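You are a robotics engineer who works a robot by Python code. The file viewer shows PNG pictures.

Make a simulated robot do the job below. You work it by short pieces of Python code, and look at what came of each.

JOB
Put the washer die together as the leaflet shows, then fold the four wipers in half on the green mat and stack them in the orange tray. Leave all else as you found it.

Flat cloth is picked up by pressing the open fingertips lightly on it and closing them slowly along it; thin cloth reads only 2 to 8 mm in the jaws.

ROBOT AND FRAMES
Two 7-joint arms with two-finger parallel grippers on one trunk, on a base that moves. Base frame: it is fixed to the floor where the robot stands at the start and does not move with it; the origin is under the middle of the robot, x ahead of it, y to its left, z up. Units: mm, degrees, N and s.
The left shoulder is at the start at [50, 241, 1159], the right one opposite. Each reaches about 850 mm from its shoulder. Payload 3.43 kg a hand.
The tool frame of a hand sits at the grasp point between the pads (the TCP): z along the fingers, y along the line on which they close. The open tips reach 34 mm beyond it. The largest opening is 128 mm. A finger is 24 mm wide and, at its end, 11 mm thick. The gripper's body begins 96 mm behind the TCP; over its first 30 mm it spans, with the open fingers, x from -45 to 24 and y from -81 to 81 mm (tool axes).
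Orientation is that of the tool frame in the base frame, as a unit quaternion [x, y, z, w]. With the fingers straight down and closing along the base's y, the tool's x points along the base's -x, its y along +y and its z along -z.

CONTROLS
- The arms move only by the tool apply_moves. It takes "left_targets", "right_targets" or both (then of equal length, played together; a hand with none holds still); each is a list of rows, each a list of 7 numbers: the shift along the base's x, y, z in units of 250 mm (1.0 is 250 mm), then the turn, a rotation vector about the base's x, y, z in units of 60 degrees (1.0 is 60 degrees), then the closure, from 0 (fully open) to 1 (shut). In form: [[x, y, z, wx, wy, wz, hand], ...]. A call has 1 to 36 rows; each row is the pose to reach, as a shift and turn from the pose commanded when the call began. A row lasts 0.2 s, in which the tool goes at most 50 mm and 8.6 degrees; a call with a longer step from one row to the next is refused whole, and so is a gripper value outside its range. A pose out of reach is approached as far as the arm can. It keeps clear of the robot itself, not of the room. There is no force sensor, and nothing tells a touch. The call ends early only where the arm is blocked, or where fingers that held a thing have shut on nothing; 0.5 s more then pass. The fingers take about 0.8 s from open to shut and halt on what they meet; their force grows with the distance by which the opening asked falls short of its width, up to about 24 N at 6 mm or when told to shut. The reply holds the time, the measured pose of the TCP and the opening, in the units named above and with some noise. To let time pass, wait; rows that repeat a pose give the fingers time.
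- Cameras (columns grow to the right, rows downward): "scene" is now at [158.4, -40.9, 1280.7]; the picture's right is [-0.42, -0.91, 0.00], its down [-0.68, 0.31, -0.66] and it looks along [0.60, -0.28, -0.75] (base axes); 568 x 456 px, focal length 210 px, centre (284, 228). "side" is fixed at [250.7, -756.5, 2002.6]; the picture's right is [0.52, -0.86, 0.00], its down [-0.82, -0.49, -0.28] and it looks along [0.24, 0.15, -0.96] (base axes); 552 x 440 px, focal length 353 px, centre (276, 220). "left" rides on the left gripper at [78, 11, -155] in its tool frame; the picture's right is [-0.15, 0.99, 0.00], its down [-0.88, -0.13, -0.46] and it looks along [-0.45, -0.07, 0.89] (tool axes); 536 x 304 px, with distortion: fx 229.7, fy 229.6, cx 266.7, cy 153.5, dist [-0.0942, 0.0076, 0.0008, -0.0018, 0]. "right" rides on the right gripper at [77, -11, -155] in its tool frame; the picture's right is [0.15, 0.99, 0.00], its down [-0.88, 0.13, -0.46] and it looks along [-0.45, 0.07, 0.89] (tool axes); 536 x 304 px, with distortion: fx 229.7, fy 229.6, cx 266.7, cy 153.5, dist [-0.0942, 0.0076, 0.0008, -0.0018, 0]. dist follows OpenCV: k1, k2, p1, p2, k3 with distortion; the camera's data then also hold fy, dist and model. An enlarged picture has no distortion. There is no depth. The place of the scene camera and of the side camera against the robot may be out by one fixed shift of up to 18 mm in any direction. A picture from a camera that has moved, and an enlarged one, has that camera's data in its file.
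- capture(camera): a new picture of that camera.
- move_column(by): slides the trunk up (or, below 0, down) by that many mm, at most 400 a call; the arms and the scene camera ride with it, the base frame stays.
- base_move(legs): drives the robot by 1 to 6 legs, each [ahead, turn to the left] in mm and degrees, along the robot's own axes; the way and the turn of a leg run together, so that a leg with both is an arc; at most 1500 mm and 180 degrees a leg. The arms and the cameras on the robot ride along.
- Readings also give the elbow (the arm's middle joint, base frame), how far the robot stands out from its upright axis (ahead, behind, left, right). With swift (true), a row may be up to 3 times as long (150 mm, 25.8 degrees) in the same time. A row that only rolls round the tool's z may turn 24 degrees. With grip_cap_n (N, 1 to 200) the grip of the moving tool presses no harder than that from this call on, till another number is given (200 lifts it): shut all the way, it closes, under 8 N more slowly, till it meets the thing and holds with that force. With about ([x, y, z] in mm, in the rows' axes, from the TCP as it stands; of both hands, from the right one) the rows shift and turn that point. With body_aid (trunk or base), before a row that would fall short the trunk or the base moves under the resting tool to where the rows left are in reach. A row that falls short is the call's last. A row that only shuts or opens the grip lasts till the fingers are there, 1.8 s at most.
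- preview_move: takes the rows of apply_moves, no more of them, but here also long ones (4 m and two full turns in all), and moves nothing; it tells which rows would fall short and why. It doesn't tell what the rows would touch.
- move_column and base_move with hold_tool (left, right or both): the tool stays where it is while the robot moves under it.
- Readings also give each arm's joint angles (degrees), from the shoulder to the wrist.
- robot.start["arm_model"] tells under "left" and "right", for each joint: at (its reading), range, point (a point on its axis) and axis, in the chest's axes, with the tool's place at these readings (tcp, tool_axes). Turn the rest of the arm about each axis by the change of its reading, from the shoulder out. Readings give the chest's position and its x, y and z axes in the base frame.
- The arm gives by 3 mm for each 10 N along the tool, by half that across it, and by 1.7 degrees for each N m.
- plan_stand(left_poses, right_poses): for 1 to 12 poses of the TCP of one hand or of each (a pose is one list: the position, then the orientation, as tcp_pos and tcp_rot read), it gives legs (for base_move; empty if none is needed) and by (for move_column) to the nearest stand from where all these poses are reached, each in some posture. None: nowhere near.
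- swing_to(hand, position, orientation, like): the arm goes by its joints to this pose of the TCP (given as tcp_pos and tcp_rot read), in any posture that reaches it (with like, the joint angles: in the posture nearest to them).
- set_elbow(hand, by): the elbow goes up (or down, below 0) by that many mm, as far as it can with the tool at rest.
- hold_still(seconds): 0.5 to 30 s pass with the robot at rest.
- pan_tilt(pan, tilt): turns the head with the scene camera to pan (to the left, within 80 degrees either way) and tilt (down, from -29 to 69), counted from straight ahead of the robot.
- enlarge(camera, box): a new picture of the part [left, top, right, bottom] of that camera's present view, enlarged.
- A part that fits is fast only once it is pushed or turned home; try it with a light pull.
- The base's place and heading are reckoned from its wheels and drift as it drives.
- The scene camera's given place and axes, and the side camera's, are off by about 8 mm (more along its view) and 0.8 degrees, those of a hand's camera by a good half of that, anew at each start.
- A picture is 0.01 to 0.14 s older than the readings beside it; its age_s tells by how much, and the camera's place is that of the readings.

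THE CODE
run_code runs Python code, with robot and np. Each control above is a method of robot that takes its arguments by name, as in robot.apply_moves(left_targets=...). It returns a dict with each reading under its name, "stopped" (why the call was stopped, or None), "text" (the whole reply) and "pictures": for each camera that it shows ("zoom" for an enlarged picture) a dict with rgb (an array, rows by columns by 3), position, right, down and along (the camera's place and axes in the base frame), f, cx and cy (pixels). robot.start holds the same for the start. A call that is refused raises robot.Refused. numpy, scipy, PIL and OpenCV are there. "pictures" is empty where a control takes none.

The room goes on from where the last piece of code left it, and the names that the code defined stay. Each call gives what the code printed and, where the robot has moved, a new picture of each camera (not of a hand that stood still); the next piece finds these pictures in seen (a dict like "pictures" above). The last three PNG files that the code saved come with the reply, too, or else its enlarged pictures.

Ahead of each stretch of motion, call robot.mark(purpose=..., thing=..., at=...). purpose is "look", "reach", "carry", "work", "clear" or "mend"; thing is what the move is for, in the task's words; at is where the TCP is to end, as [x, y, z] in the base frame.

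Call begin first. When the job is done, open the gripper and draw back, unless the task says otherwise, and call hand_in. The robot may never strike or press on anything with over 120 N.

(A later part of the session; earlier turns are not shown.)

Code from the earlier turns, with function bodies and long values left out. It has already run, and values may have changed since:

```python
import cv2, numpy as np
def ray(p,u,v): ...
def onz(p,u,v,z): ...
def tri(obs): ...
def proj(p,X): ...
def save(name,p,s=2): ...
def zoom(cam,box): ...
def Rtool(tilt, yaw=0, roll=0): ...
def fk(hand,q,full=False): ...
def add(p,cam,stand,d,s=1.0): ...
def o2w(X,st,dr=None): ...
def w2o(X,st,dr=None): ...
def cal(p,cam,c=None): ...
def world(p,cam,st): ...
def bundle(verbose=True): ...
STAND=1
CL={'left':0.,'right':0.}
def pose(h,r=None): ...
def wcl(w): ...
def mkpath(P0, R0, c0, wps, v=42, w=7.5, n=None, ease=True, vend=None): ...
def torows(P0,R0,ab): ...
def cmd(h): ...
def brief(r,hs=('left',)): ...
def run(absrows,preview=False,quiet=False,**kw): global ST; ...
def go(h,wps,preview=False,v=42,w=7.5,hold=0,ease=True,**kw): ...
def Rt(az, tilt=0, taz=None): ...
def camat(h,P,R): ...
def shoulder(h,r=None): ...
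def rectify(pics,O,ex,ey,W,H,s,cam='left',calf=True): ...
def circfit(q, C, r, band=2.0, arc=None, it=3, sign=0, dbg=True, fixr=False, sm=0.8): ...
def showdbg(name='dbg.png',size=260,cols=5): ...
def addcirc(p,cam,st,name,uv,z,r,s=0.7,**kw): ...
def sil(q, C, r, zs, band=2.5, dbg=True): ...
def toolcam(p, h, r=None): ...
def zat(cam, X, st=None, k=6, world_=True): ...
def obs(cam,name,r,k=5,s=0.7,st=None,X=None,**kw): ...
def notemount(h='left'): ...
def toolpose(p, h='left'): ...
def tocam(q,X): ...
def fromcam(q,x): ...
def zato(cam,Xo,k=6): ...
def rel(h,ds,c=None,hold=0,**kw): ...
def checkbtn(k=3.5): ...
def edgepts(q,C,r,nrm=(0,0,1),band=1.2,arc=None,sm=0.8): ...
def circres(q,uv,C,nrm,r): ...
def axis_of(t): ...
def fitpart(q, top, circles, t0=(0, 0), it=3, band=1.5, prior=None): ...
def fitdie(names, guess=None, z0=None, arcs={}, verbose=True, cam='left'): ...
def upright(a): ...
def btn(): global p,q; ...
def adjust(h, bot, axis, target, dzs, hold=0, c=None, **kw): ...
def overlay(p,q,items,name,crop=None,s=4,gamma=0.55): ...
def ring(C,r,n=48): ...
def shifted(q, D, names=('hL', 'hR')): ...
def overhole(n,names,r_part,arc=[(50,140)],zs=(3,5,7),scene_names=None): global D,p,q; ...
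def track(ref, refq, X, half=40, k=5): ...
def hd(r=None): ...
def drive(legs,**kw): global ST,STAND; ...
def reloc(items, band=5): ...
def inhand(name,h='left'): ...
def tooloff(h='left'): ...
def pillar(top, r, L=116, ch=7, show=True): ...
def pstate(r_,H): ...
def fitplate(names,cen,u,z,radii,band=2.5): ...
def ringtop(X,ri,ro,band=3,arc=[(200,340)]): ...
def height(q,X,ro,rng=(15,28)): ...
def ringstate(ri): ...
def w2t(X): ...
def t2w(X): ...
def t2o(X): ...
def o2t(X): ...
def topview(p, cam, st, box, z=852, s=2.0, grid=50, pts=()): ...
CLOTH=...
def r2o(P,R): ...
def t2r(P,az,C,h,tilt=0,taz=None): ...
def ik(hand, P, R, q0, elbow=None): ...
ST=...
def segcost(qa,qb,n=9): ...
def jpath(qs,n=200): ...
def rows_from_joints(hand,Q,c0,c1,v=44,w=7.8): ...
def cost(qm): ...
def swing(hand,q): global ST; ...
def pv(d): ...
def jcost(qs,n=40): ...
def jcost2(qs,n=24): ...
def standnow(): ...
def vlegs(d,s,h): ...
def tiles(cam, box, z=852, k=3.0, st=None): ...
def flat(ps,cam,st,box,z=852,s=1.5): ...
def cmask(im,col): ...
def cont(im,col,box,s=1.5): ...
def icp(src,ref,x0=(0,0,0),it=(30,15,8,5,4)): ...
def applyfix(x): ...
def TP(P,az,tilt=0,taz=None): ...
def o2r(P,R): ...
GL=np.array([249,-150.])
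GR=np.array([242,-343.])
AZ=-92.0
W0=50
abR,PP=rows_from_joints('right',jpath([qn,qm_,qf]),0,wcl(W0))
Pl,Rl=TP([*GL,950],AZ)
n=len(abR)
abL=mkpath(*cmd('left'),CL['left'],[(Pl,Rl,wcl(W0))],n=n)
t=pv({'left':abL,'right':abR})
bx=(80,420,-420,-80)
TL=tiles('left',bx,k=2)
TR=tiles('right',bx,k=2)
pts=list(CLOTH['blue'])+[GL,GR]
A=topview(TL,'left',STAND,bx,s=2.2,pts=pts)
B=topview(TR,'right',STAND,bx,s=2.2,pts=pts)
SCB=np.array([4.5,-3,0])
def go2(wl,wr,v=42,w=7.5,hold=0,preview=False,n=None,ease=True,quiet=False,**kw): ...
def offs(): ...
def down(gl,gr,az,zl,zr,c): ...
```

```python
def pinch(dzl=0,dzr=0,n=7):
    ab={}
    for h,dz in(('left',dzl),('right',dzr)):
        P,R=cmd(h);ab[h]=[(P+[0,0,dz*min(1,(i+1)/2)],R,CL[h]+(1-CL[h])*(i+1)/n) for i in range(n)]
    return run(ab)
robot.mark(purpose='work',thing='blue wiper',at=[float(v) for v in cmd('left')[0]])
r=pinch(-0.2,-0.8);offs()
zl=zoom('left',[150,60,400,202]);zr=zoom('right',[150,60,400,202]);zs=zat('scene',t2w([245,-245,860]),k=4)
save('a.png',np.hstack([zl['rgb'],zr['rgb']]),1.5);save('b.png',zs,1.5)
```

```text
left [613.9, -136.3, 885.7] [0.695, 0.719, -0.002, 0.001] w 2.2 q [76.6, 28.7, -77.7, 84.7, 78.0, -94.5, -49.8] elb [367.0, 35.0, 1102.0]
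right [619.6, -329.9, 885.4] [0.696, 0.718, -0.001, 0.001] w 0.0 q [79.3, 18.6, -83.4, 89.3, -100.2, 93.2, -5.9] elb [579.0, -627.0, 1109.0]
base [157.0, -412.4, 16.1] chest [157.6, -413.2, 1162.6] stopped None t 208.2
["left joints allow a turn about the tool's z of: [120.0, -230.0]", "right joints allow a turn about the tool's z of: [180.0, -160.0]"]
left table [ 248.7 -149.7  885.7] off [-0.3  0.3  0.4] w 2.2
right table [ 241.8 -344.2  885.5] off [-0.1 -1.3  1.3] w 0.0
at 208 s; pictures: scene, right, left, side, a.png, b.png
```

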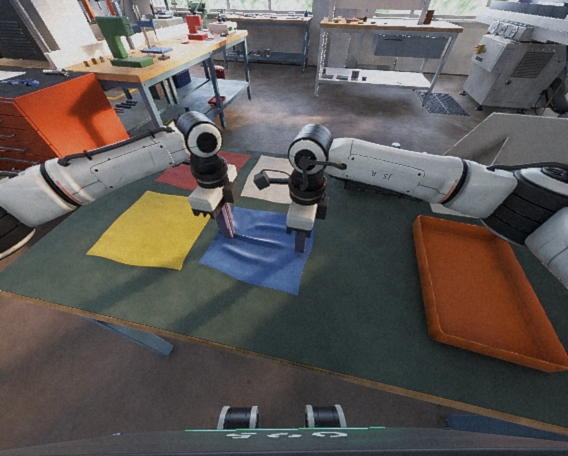

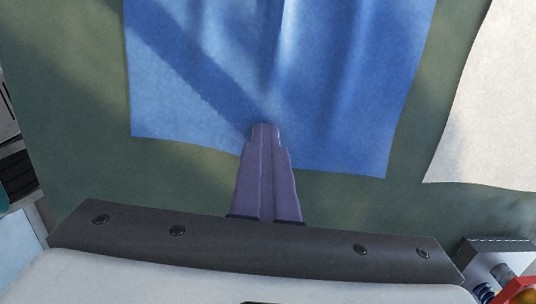

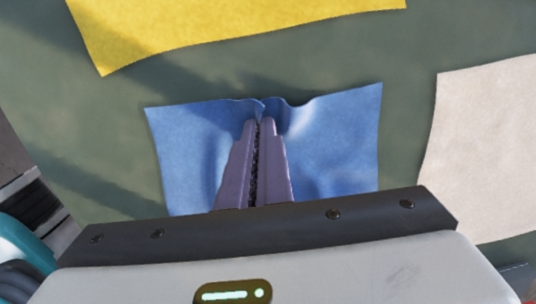

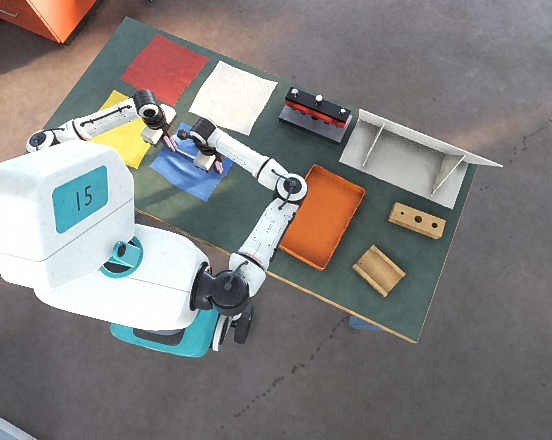

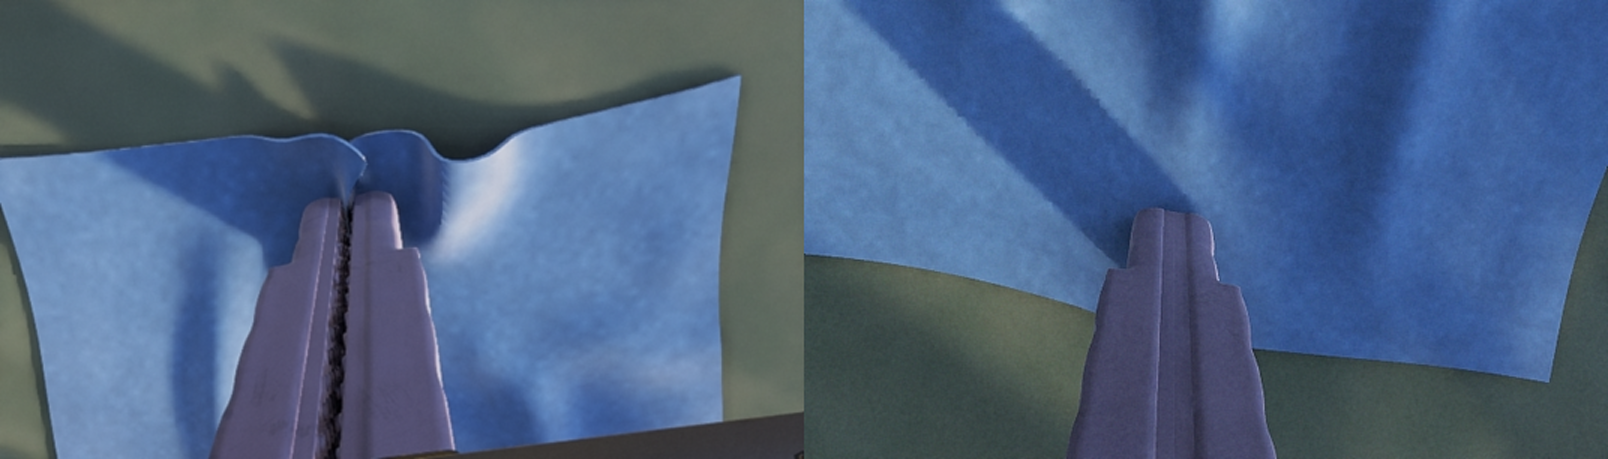

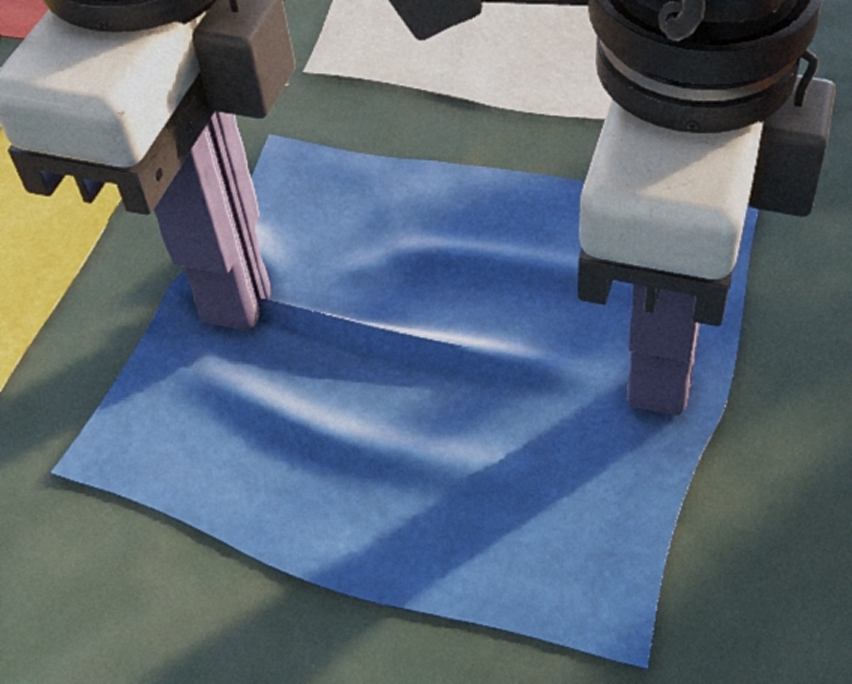

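```python
def hv(bx,pts=(),z=852,s=2.2,name='a.png'):
    global TL,TR
    TL=tiles('left',bx,z=z,k=2);TR=tiles('right',bx,z=z,k=2)
    pts=list(pts)+[o2t(cmd(h)[0])[:2] for h in('left','right')]
    save(name,np.hstack([topview(TL,'left',STAND,bx,z=z,s=s,pts=pts),topview(TR,'right',STAND,bx,z=z,s=s,pts=pts)]),1)
hv(bx,CLOTH['blue'])
```

```text
at 208 s; pictures: a.png
```

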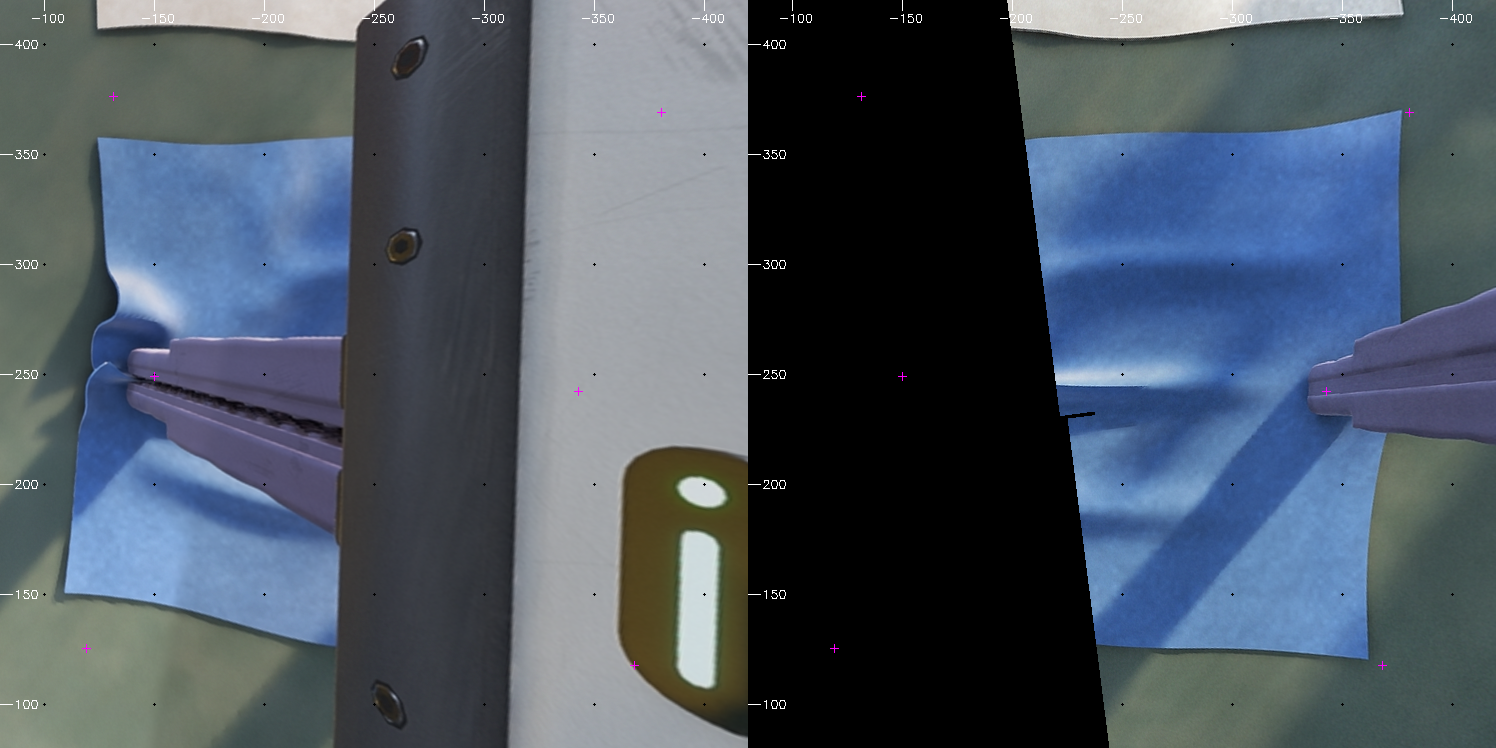

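```python
GR=np.array([244.5,-341.]);P,R=TP([*GR,882.2],AZ);c=wcl(W0)
robot.mark(purpose='mend',thing='blue wiper',at=[float(v) for v in P])
ab=[(P+[0,0,9],R,1),(P+[0,0,11],R,c),(P+[0,0,11],R,c),(P+[0,0,6],R,c),(P+[0,0,2],R,c),(P,R,c),(P,R,c)]+[(P,R,c+(1-c)*(i+1)/7) for i in range(7)]
r=run({'right':ab});offs()
zl=zoom('left',[150,60,400,202]);zr=zoom('right',[150,60,400,202]);zs=zat('scene',t2w([245,-245,860]),k=4)
save('a.png',np.hstack([zl['rgb'],zr['rgb']]),1.5);save('b.png',zs,1.5)
```

```text
right [622.9, -327.3, 885.4] [0.697, 0.717, 0.002, -0.001] w 6.0 q [79.3, 18.3, -83.2, 88.4, -100.3, 92.8, -6.3] elb [578.0, -625.0, 1109.0]
base [157.0, -412.4, 16.1] chest [157.5, -413.2, 1162.6] stopped None t 217.2
["right joints allow a turn about the tool's z of: [190.0, -160.0]"]
left table [ 248.6 -149.7  885.7] off [-0.4  0.3  0.4] w 2.2
right table [ 245.3 -341.8  885.6] off [ 0.8 -0.7  3.4] w 6.0
at 217 s; pictures: scene, right, side, a.png, b.png
```

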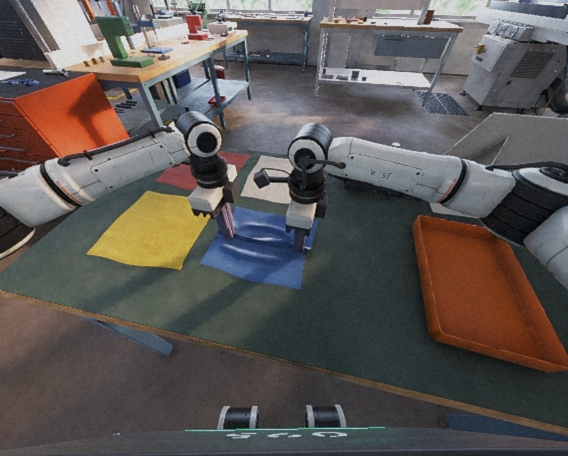

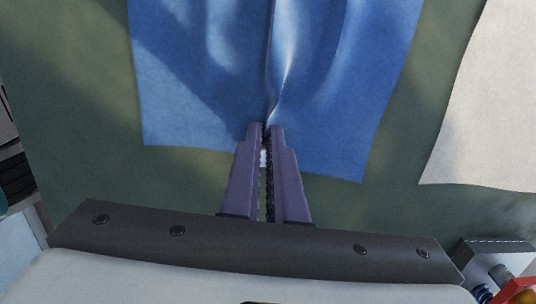

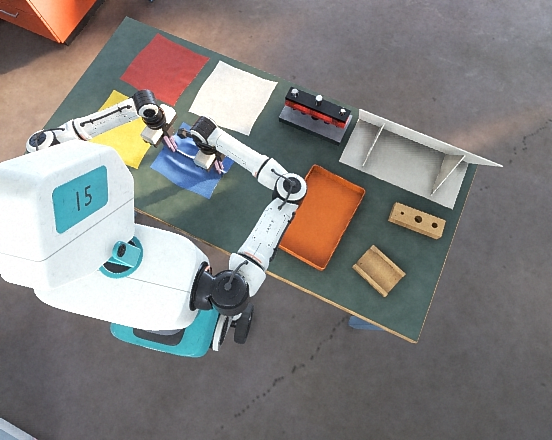

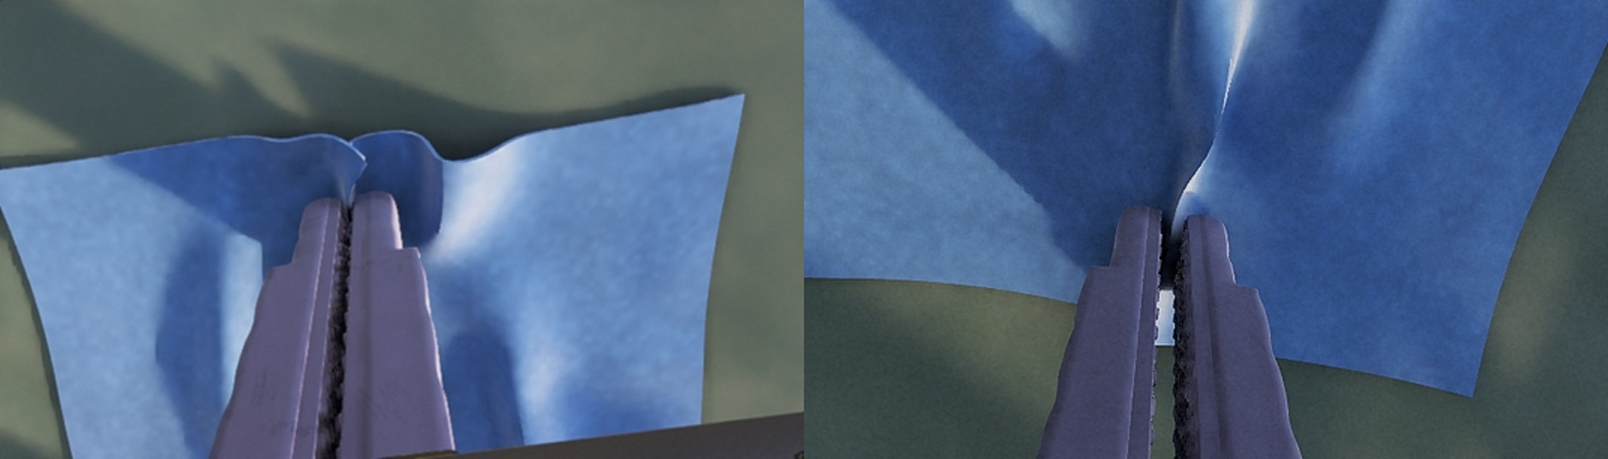

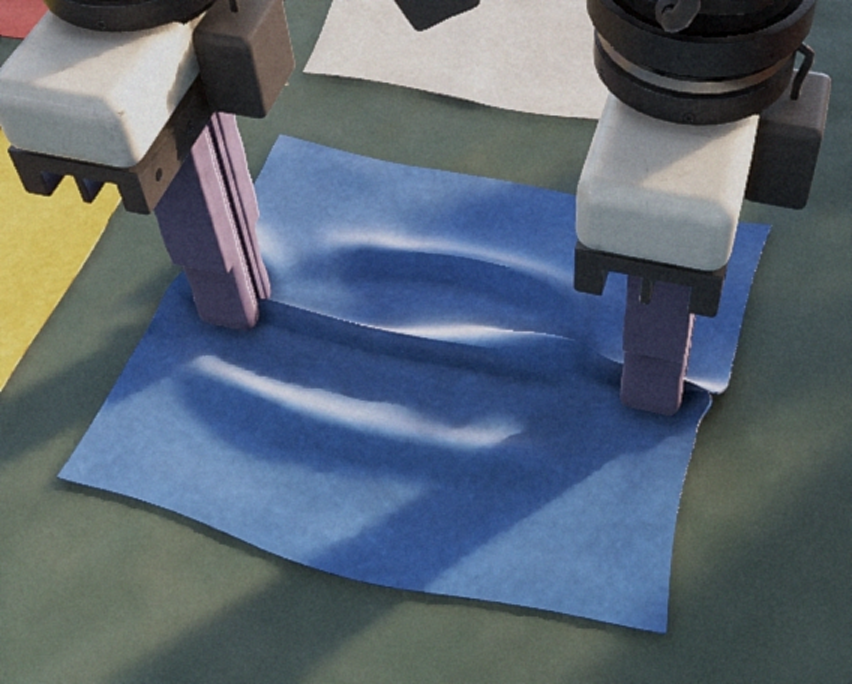

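```python
robot.mark(purpose='work',thing='blue wiper',at=[float(v) for v in t2o([*GL,1000])])
r=go2([(t2o([*GL,1000]),None,None)],[(t2o([*GR,1000]),None,None)],v=22);offs()
zs=zat('scene',t2w([245,-245,910]),k=3.5);zd=zat('side',t2w([245,-245,910]),st=0,k=4)
save('b.png',zs,1.5);save('a.png',zd,1.5)
```

```text
left [614.7, -135.7, 999.3] [0.695, 0.719, -0.002, 0.001] w 2.2 q [90.7, 28.2, -77.6, 83.4, 89.4, -102.6, -48.9] elb [375.0, 35.0, 1170.0]
right [622.1, -327.8, 1000.5] [0.695, 0.719, 0.001, -0.001] w 2.2 q [92.3, 17.6, -79.6, 87.5, -88.3, 101.1, -5.8] elb [583.0, -620.0, 1178.0]
base [157.0, -412.4, 16.1] chest [158.1, -413.1, 1162.2] stopped None t 219.1
["left joints allow a turn about the tool's z of: [120.0, -220.0]", "right joints allow a turn about the tool's z of: [180.0, -160.0]"]
left table [ 249.8 -149.4  999.3] off [ 0.8  0.6 -0.7] w 2.2
right table [ 244.5 -342.3 1000.9] off [ 0.1 -1.3  0.9] w 2.2
at 219 s; pictures: scene, right, left, side, b.png, a.png
```

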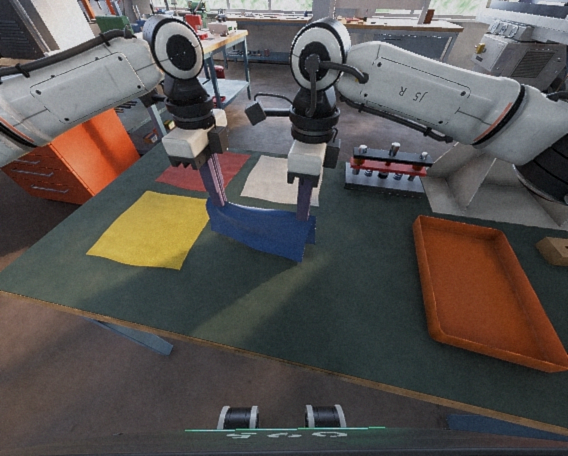

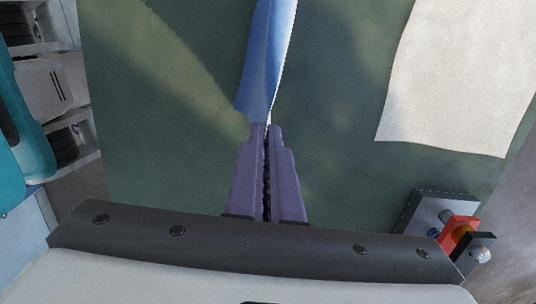

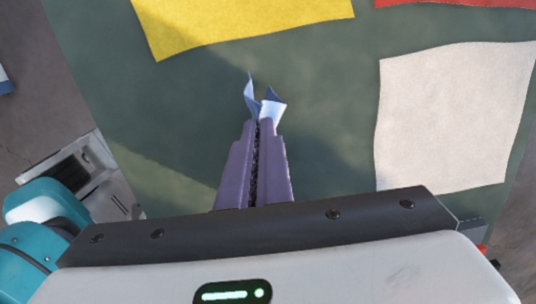

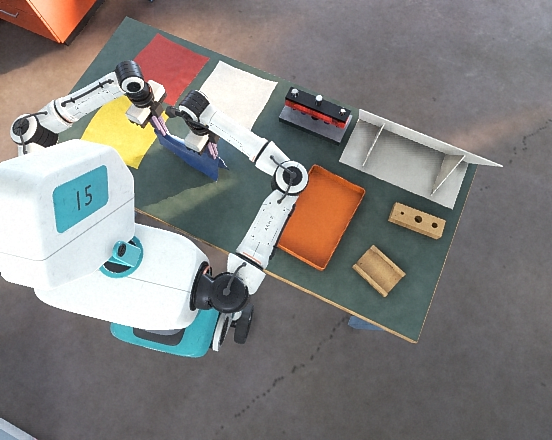

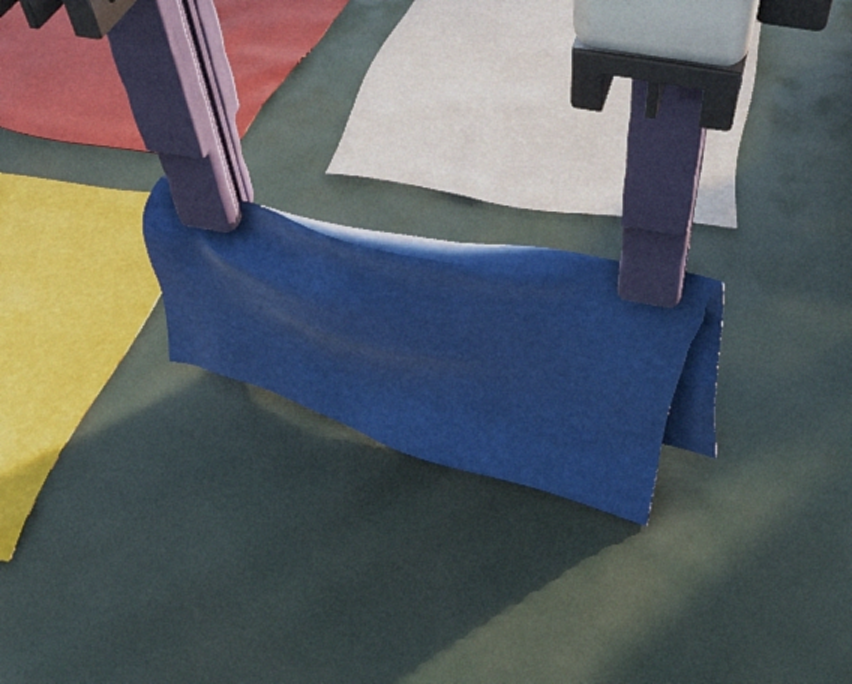

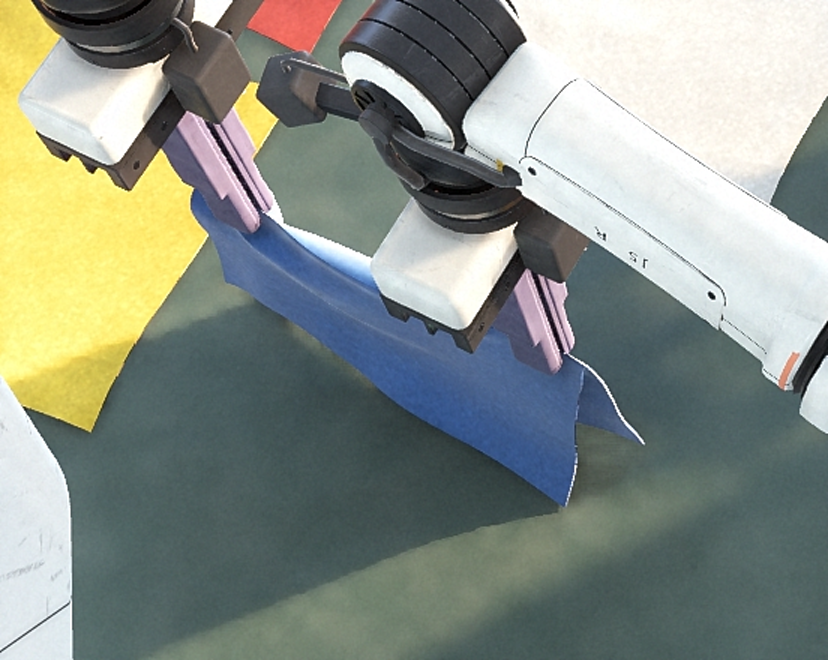

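```python
u=np.array([np.cos(np.radians(AZ+90)),np.sin(np.radians(AZ+90))])
prof=[(-35,1005),(-68,993),(-100,964),(-126,927),(-142,893)]
robot.mark(purpose='work',thing='blue wiper',at=[float(v) for v in t2o([*(GL-142*u),893])])
wl=[(t2o([*(GL+a*u),z]),None,None) for a,z in prof];wr=[(t2o([*(GR+a*u),z]),None,None) for a,z in prof]
t=go2(wl,wr,v=20,preview=True)
if t.startswith('every'):
    r=go2(wl,wr,v=20);offs()
    zs=zat('scene',t2w([160,-245,870]),k=2.6);zd=zat('side',t2w([160,-245,870]),st=0,k=4)
    save('b.png',zs,1.5);save('a.png',zd,1.5)
```

```text
12 rows: every row is in reach
left [472.8, -140.1, 893.4] [0.695, 0.719, -0.002, 0.003] w 2.2 q [79.4, 47.8, -84.7, 120.8, 82.8, -91.1, -31.5] elb [291.0, 101.0, 1125.0]
right [480.2, -332.1, 894.1] [0.695, 0.719, 0.002, 0.001] w 2.2 q [84.7, 16.7, -91.5, 114.2, -96.0, 89.3, 21.6] elb [582.0, -615.0, 1135.0]
base [157.0, -412.4, 16.1] chest [157.8, -413.2, 1163.7] stopped None t 222.5
["left joints allow a turn about the tool's z of: [140.0, -200.0]", "right joints allow a turn about the tool's z of: [150.0, -190.0]"]
left table [ 107.8 -144.4  893.5] off [0.7 0.7 0.5] w 2.2
right table [ 102.6 -337.4  894.2] off [ 0.1 -1.4  1.2] w 2.2
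at 222 s; pictures: scene, right, left, side, b.png, a.png
```

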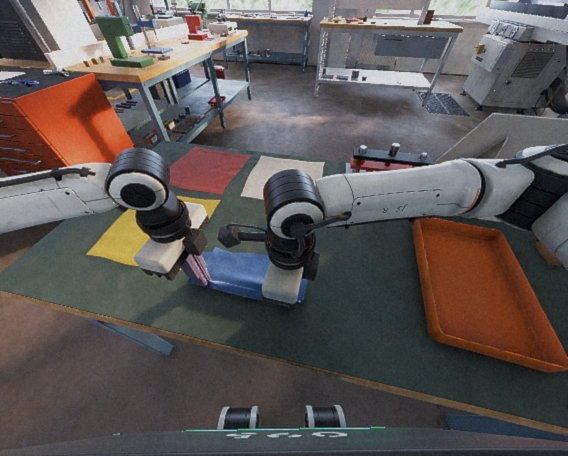

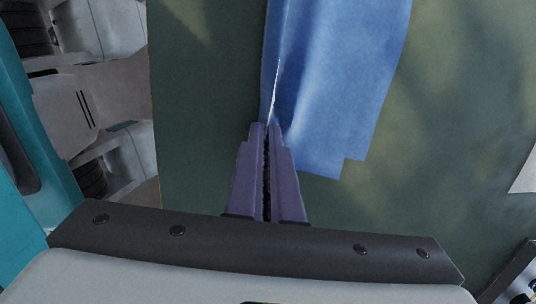

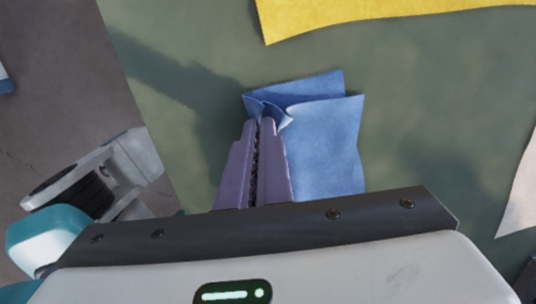

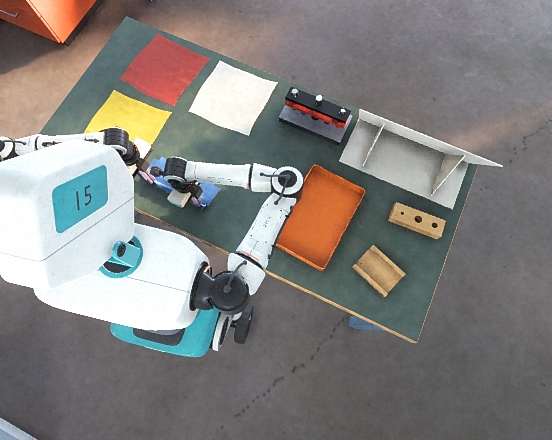

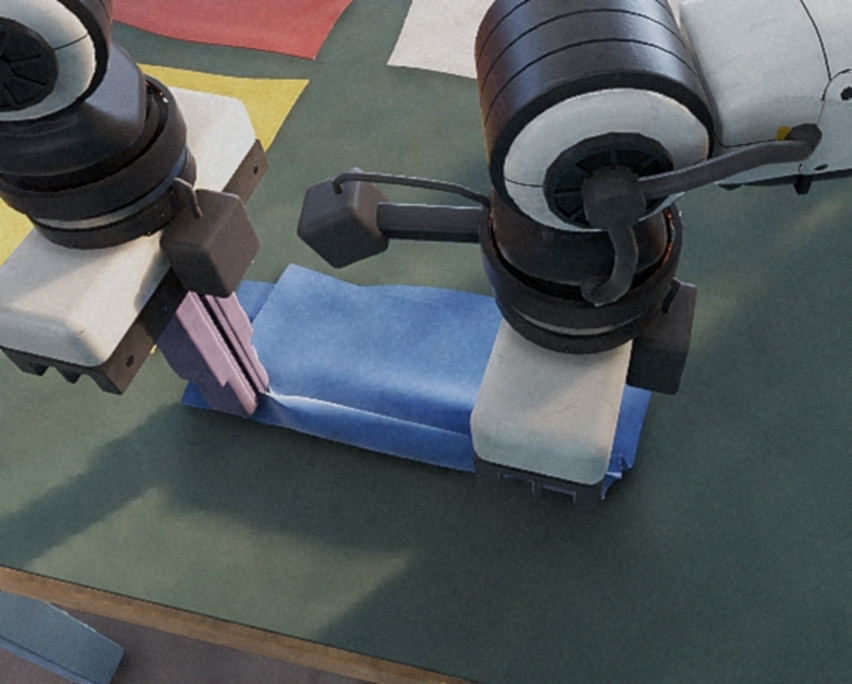

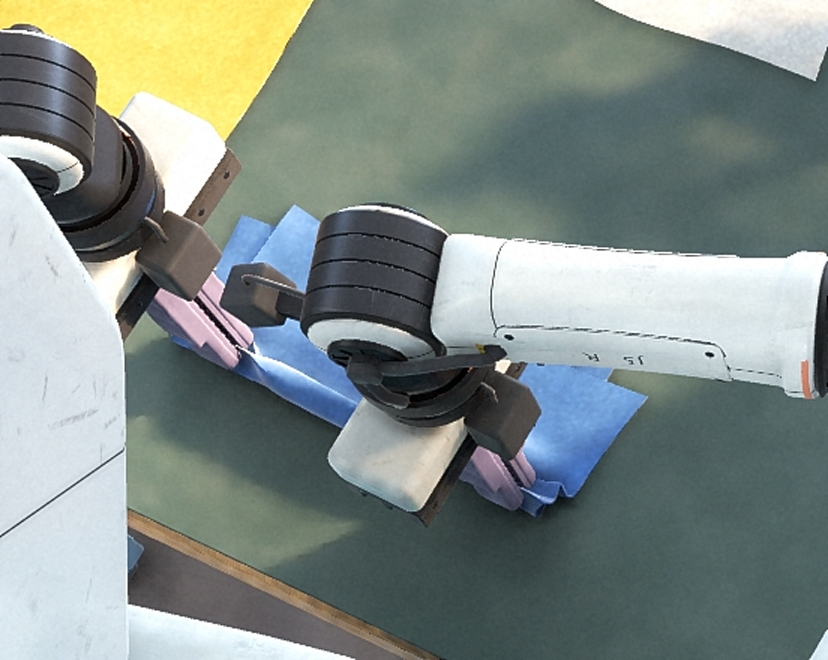

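```python
bx2=(50,280,-410,-70)
hv(bx2,s=2.4,z=854)
zl=zoom('left',[200,40,400,153]);zr=zoom('right',[200,80,420,205])
save('b.png',np.hstack([zl['rgb'],zr['rgb']]),1.5)
```

```text
at 222 s; pictures: a.png, b.png
```

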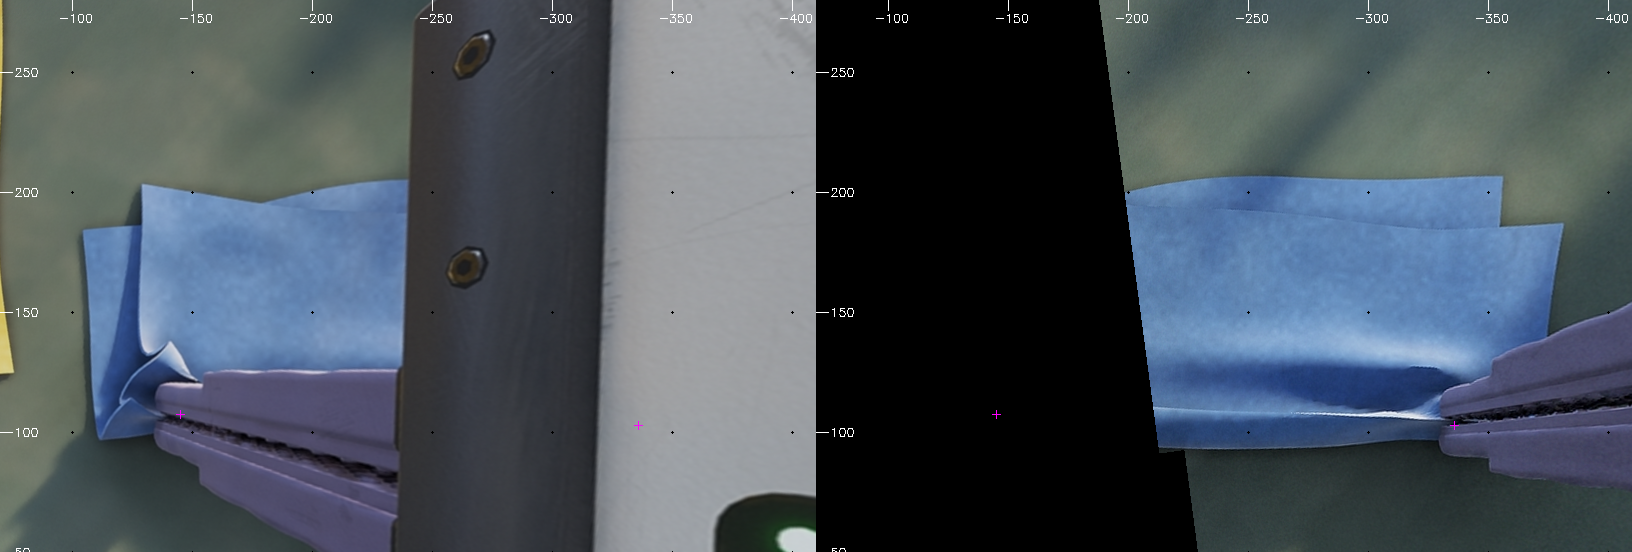

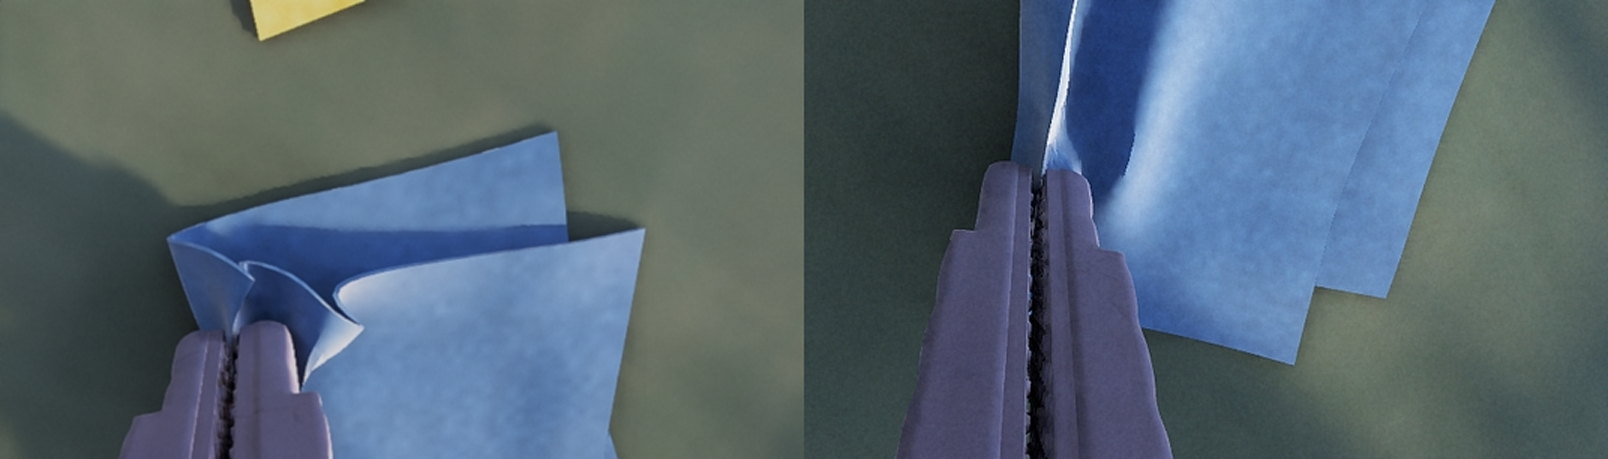

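```python
zl=zoom('left',[228,80,318,131]);zd=zat('side',t2w([115,-365,860]),st=0,k=8);zd2=zat('side',t2w([115,-130,860]),st=0,k=8)
save('a.png',zl,2.5);save('b.png',np.hstack([zd['rgb'],zd2['rgb']]),1.4)
# curvature along a flat wiper's edge, to see how finely it bends
zy=zoom('left',[255,0,400,60]);save('c.png',zy,2.5)
```

```text
at 222 s; pictures: a.png, b.png, c.png
```

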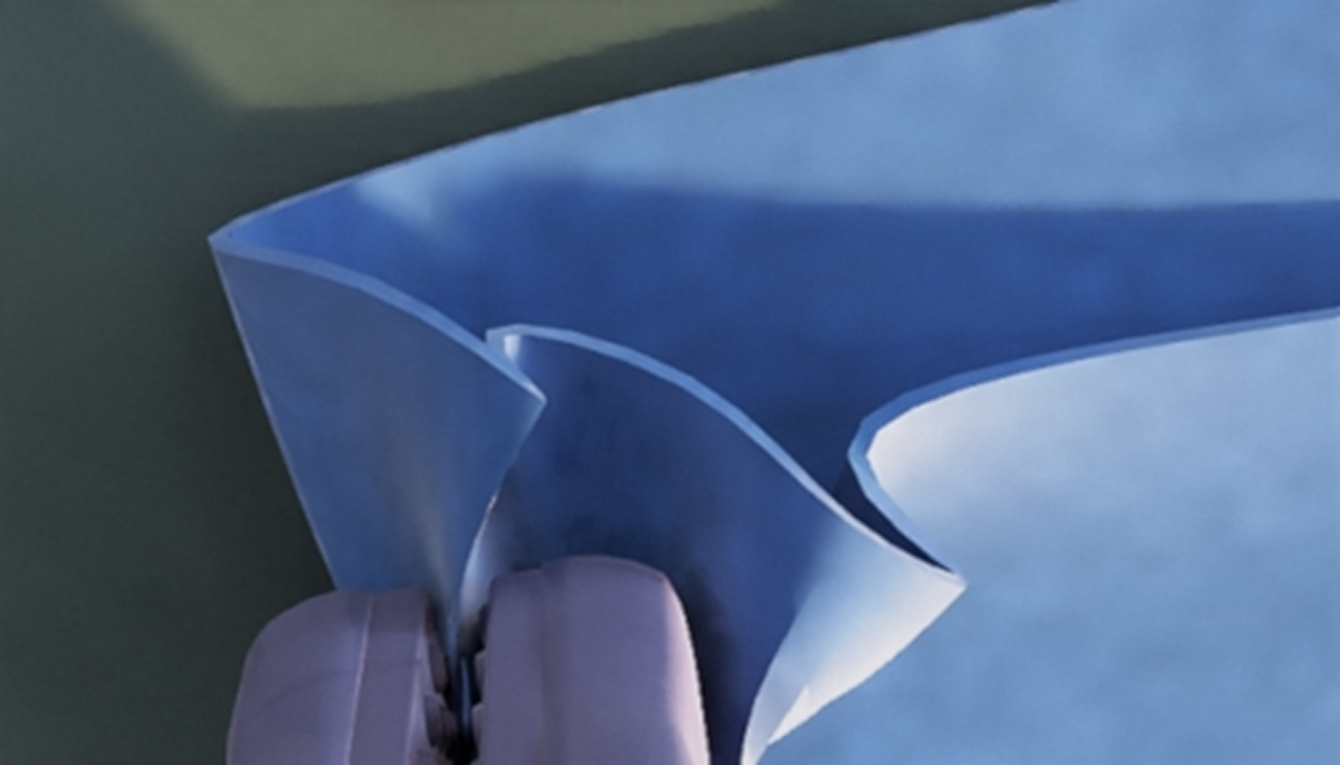

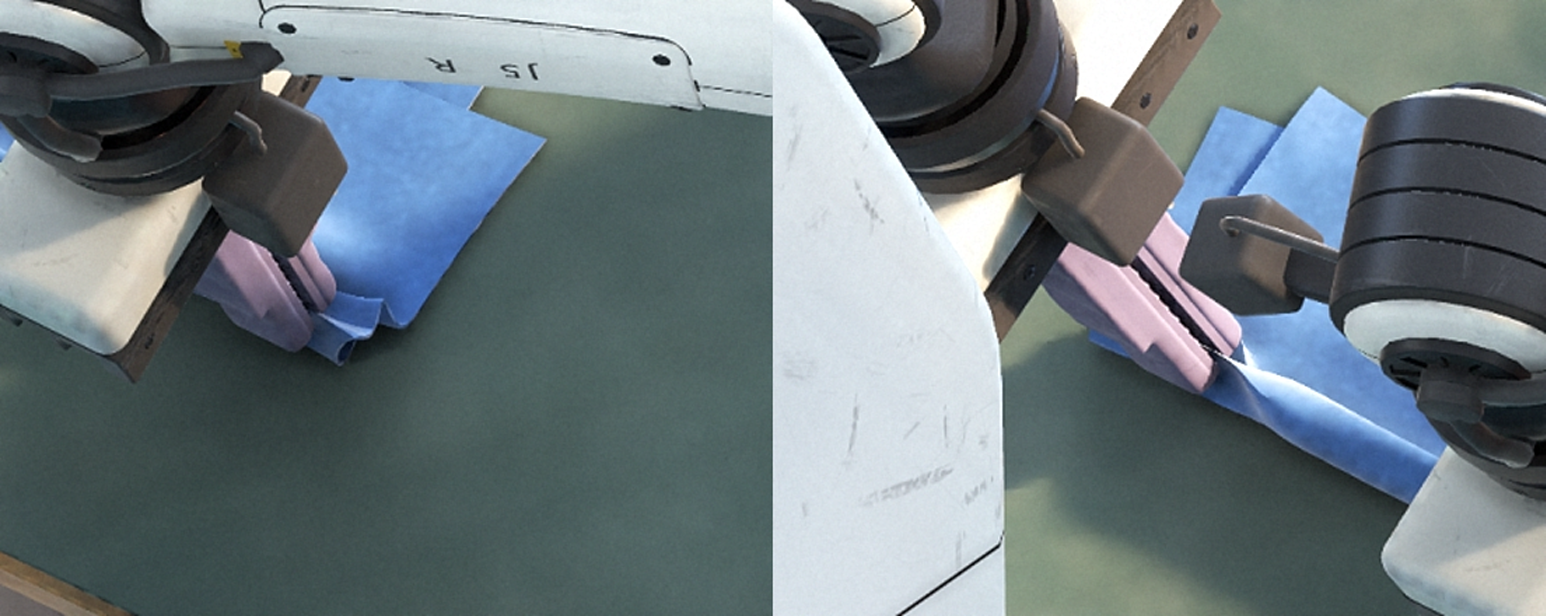

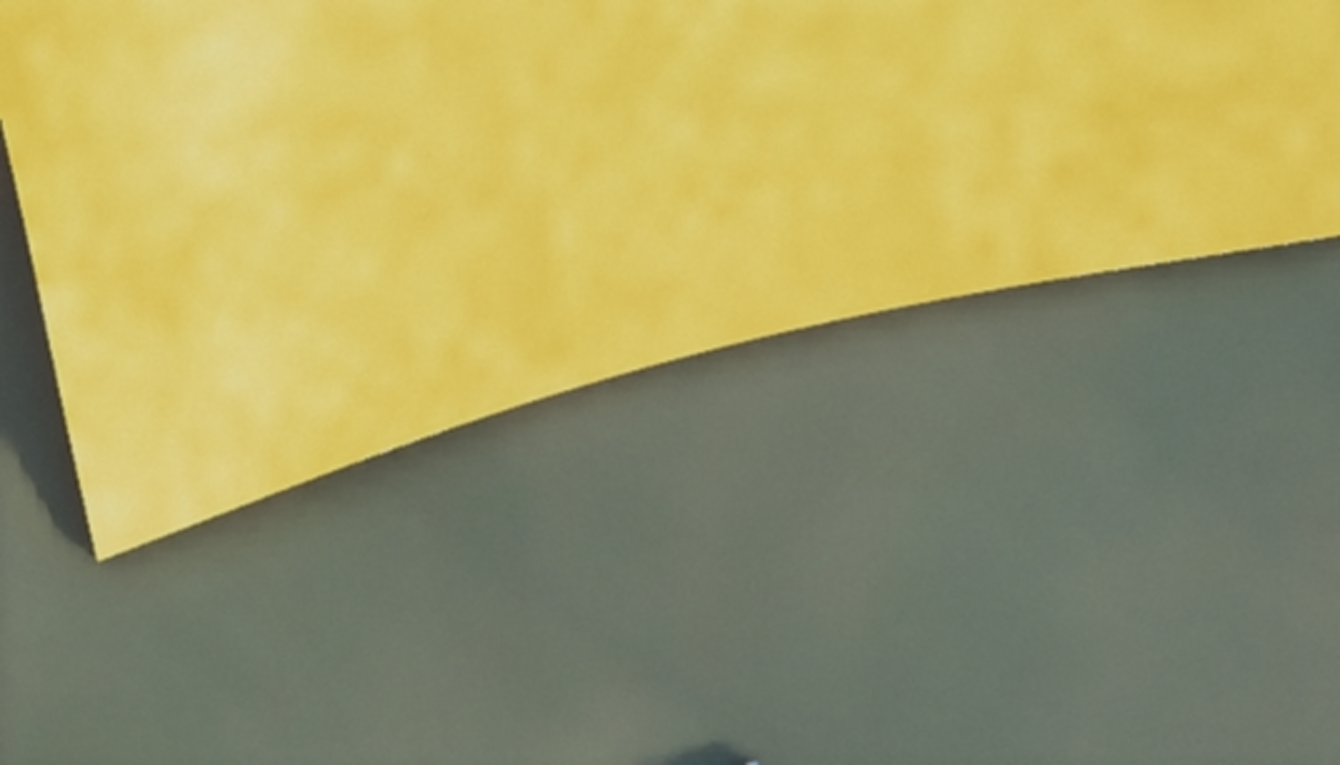

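```python
ims=[zoom('left',[228,80,318,131])['rgb'].astype(float) for i in range(6)]
im=np.mean(ims,0).astype(np.uint8);print(im.shape)
c=im[70:250,70:400];save('a.png',c,5)
q=world(zl,'left',STAND)
for nm,(u_,v_) in dict(A=(210,238),B=(545,400),C=(490,335),D=(962,582),E=(852,455)).items():
    print(nm,[w2t(onz(q,u_/2.5,v_/2.5,z)).round(1).tolist() for z in(852,862,872,882)])
```

```text
(306, 536, 3)
A [[96.8, -112.0, 852.0], [98.3, -109.8, 862.0], [99.7, -107.6, 872.0], [101.1, -105.4, 882.0]]
B [[114.6, -125.3, 852.0], [115.1, -122.5, 862.0], [115.7, -119.6, 872.0], [116.2, -116.7, 882.0]]
C [[112.1, -120.8, 852.0], [112.7, -118.2, 862.0], [113.4, -115.5, 872.0], [114.1, -112.9, 882.0]]
D [[138.0, -141.5, 852.0], [137.4, -137.8, 862.0], [136.8, -134.2, 872.0], [136.2, -130.5, 882.0]]
E [[132.4, -132.2, 852.0], [132.1, -129.0, 862.0], [131.7, -125.7, 872.0], [131.4, -122.5, 882.0]]
at 222 s; pictures: a.png
```

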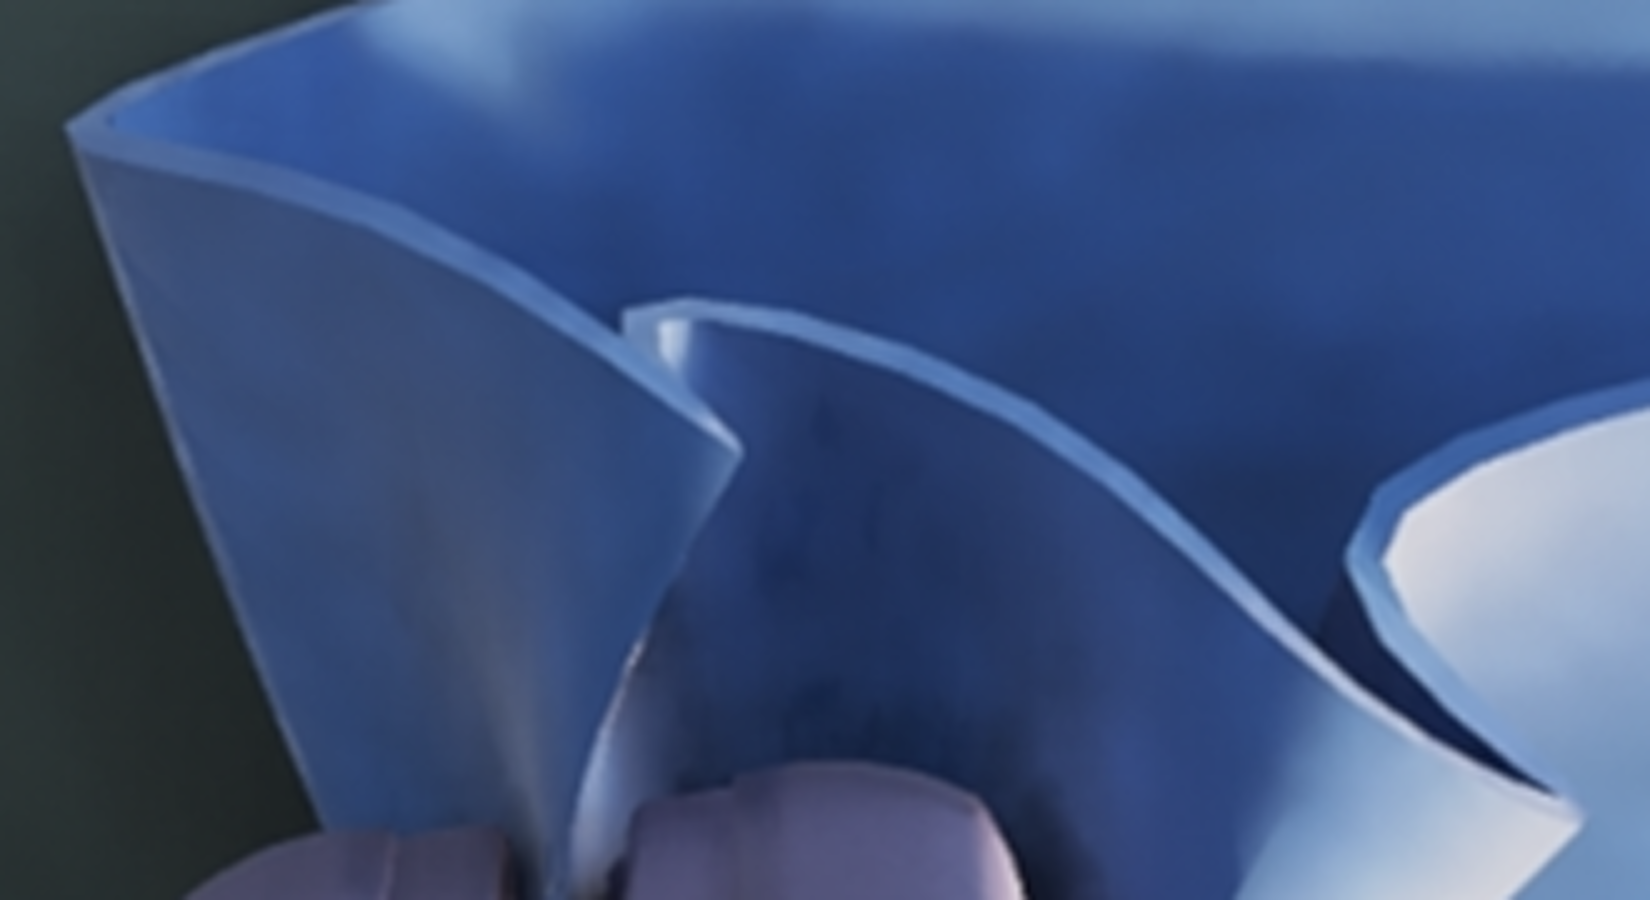

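```python
def tp(h): return o2t(cmd(h)[0])
def shift(h,dd,ds,z,c=None):
    p=tp(h);return (t2o([p[0]+dd,p[1]+ds,z]),cmd(h)[1],CL[h] if c is None else c)
robot.mark(purpose='work',thing='blue wiper',at=[float(v) for v in shift('left',-28,0,915)[0]])
seqs=[(-8,894,1),(-17,893,1),(-24,892,1),(-26,892,wcl(14)),(-30,892,wcl(30)),(-32,894,wcl(40)),(-32,900,wcl(40)),(-30,912,wcl(40)),(-28,920,wcl(40))]
ab={h:[shift(h,a,0,z,c) for a,z,c in seqs] for h in('left','right')}
t=pv(ab);print(t)
if t.startswith('every'):
    r=run(ab);hv((30,260,-410,-70),s=2.4,z=854)
    zd=zat('side',t2w([140,-245,860]),st=0,k=4);save('b.png',zd,1.5)
```

```text
every row is in reach
left [444.1, -141.8, 919.0] [0.695, 0.719, 0.001, 0.001] w 39.7 q [82.4, 50.7, -83.4, 127.6, 86.6, -93.4, -27.6] elb [279.0, 109.0, 1138.0]
right [452.7, -333.9, 920.3] [0.695, 0.719, -0.001, -0.001] w 40.3 q [86.8, 14.9, -88.6, 118.2, -92.4, 91.9, 27.2] elb [582.0, -605.0, 1147.0]
base [157.0, -412.4, 16.1] chest [158.0, -413.1, 1163.5] stopped None t 224.9
["left joints allow a turn about the tool's z of: [140.0, -200.0]", "right joints allow a turn about the tool's z of: [140.0, -200.0]"]
at 225 s; pictures: scene, right, left, side, a.png, b.png
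```

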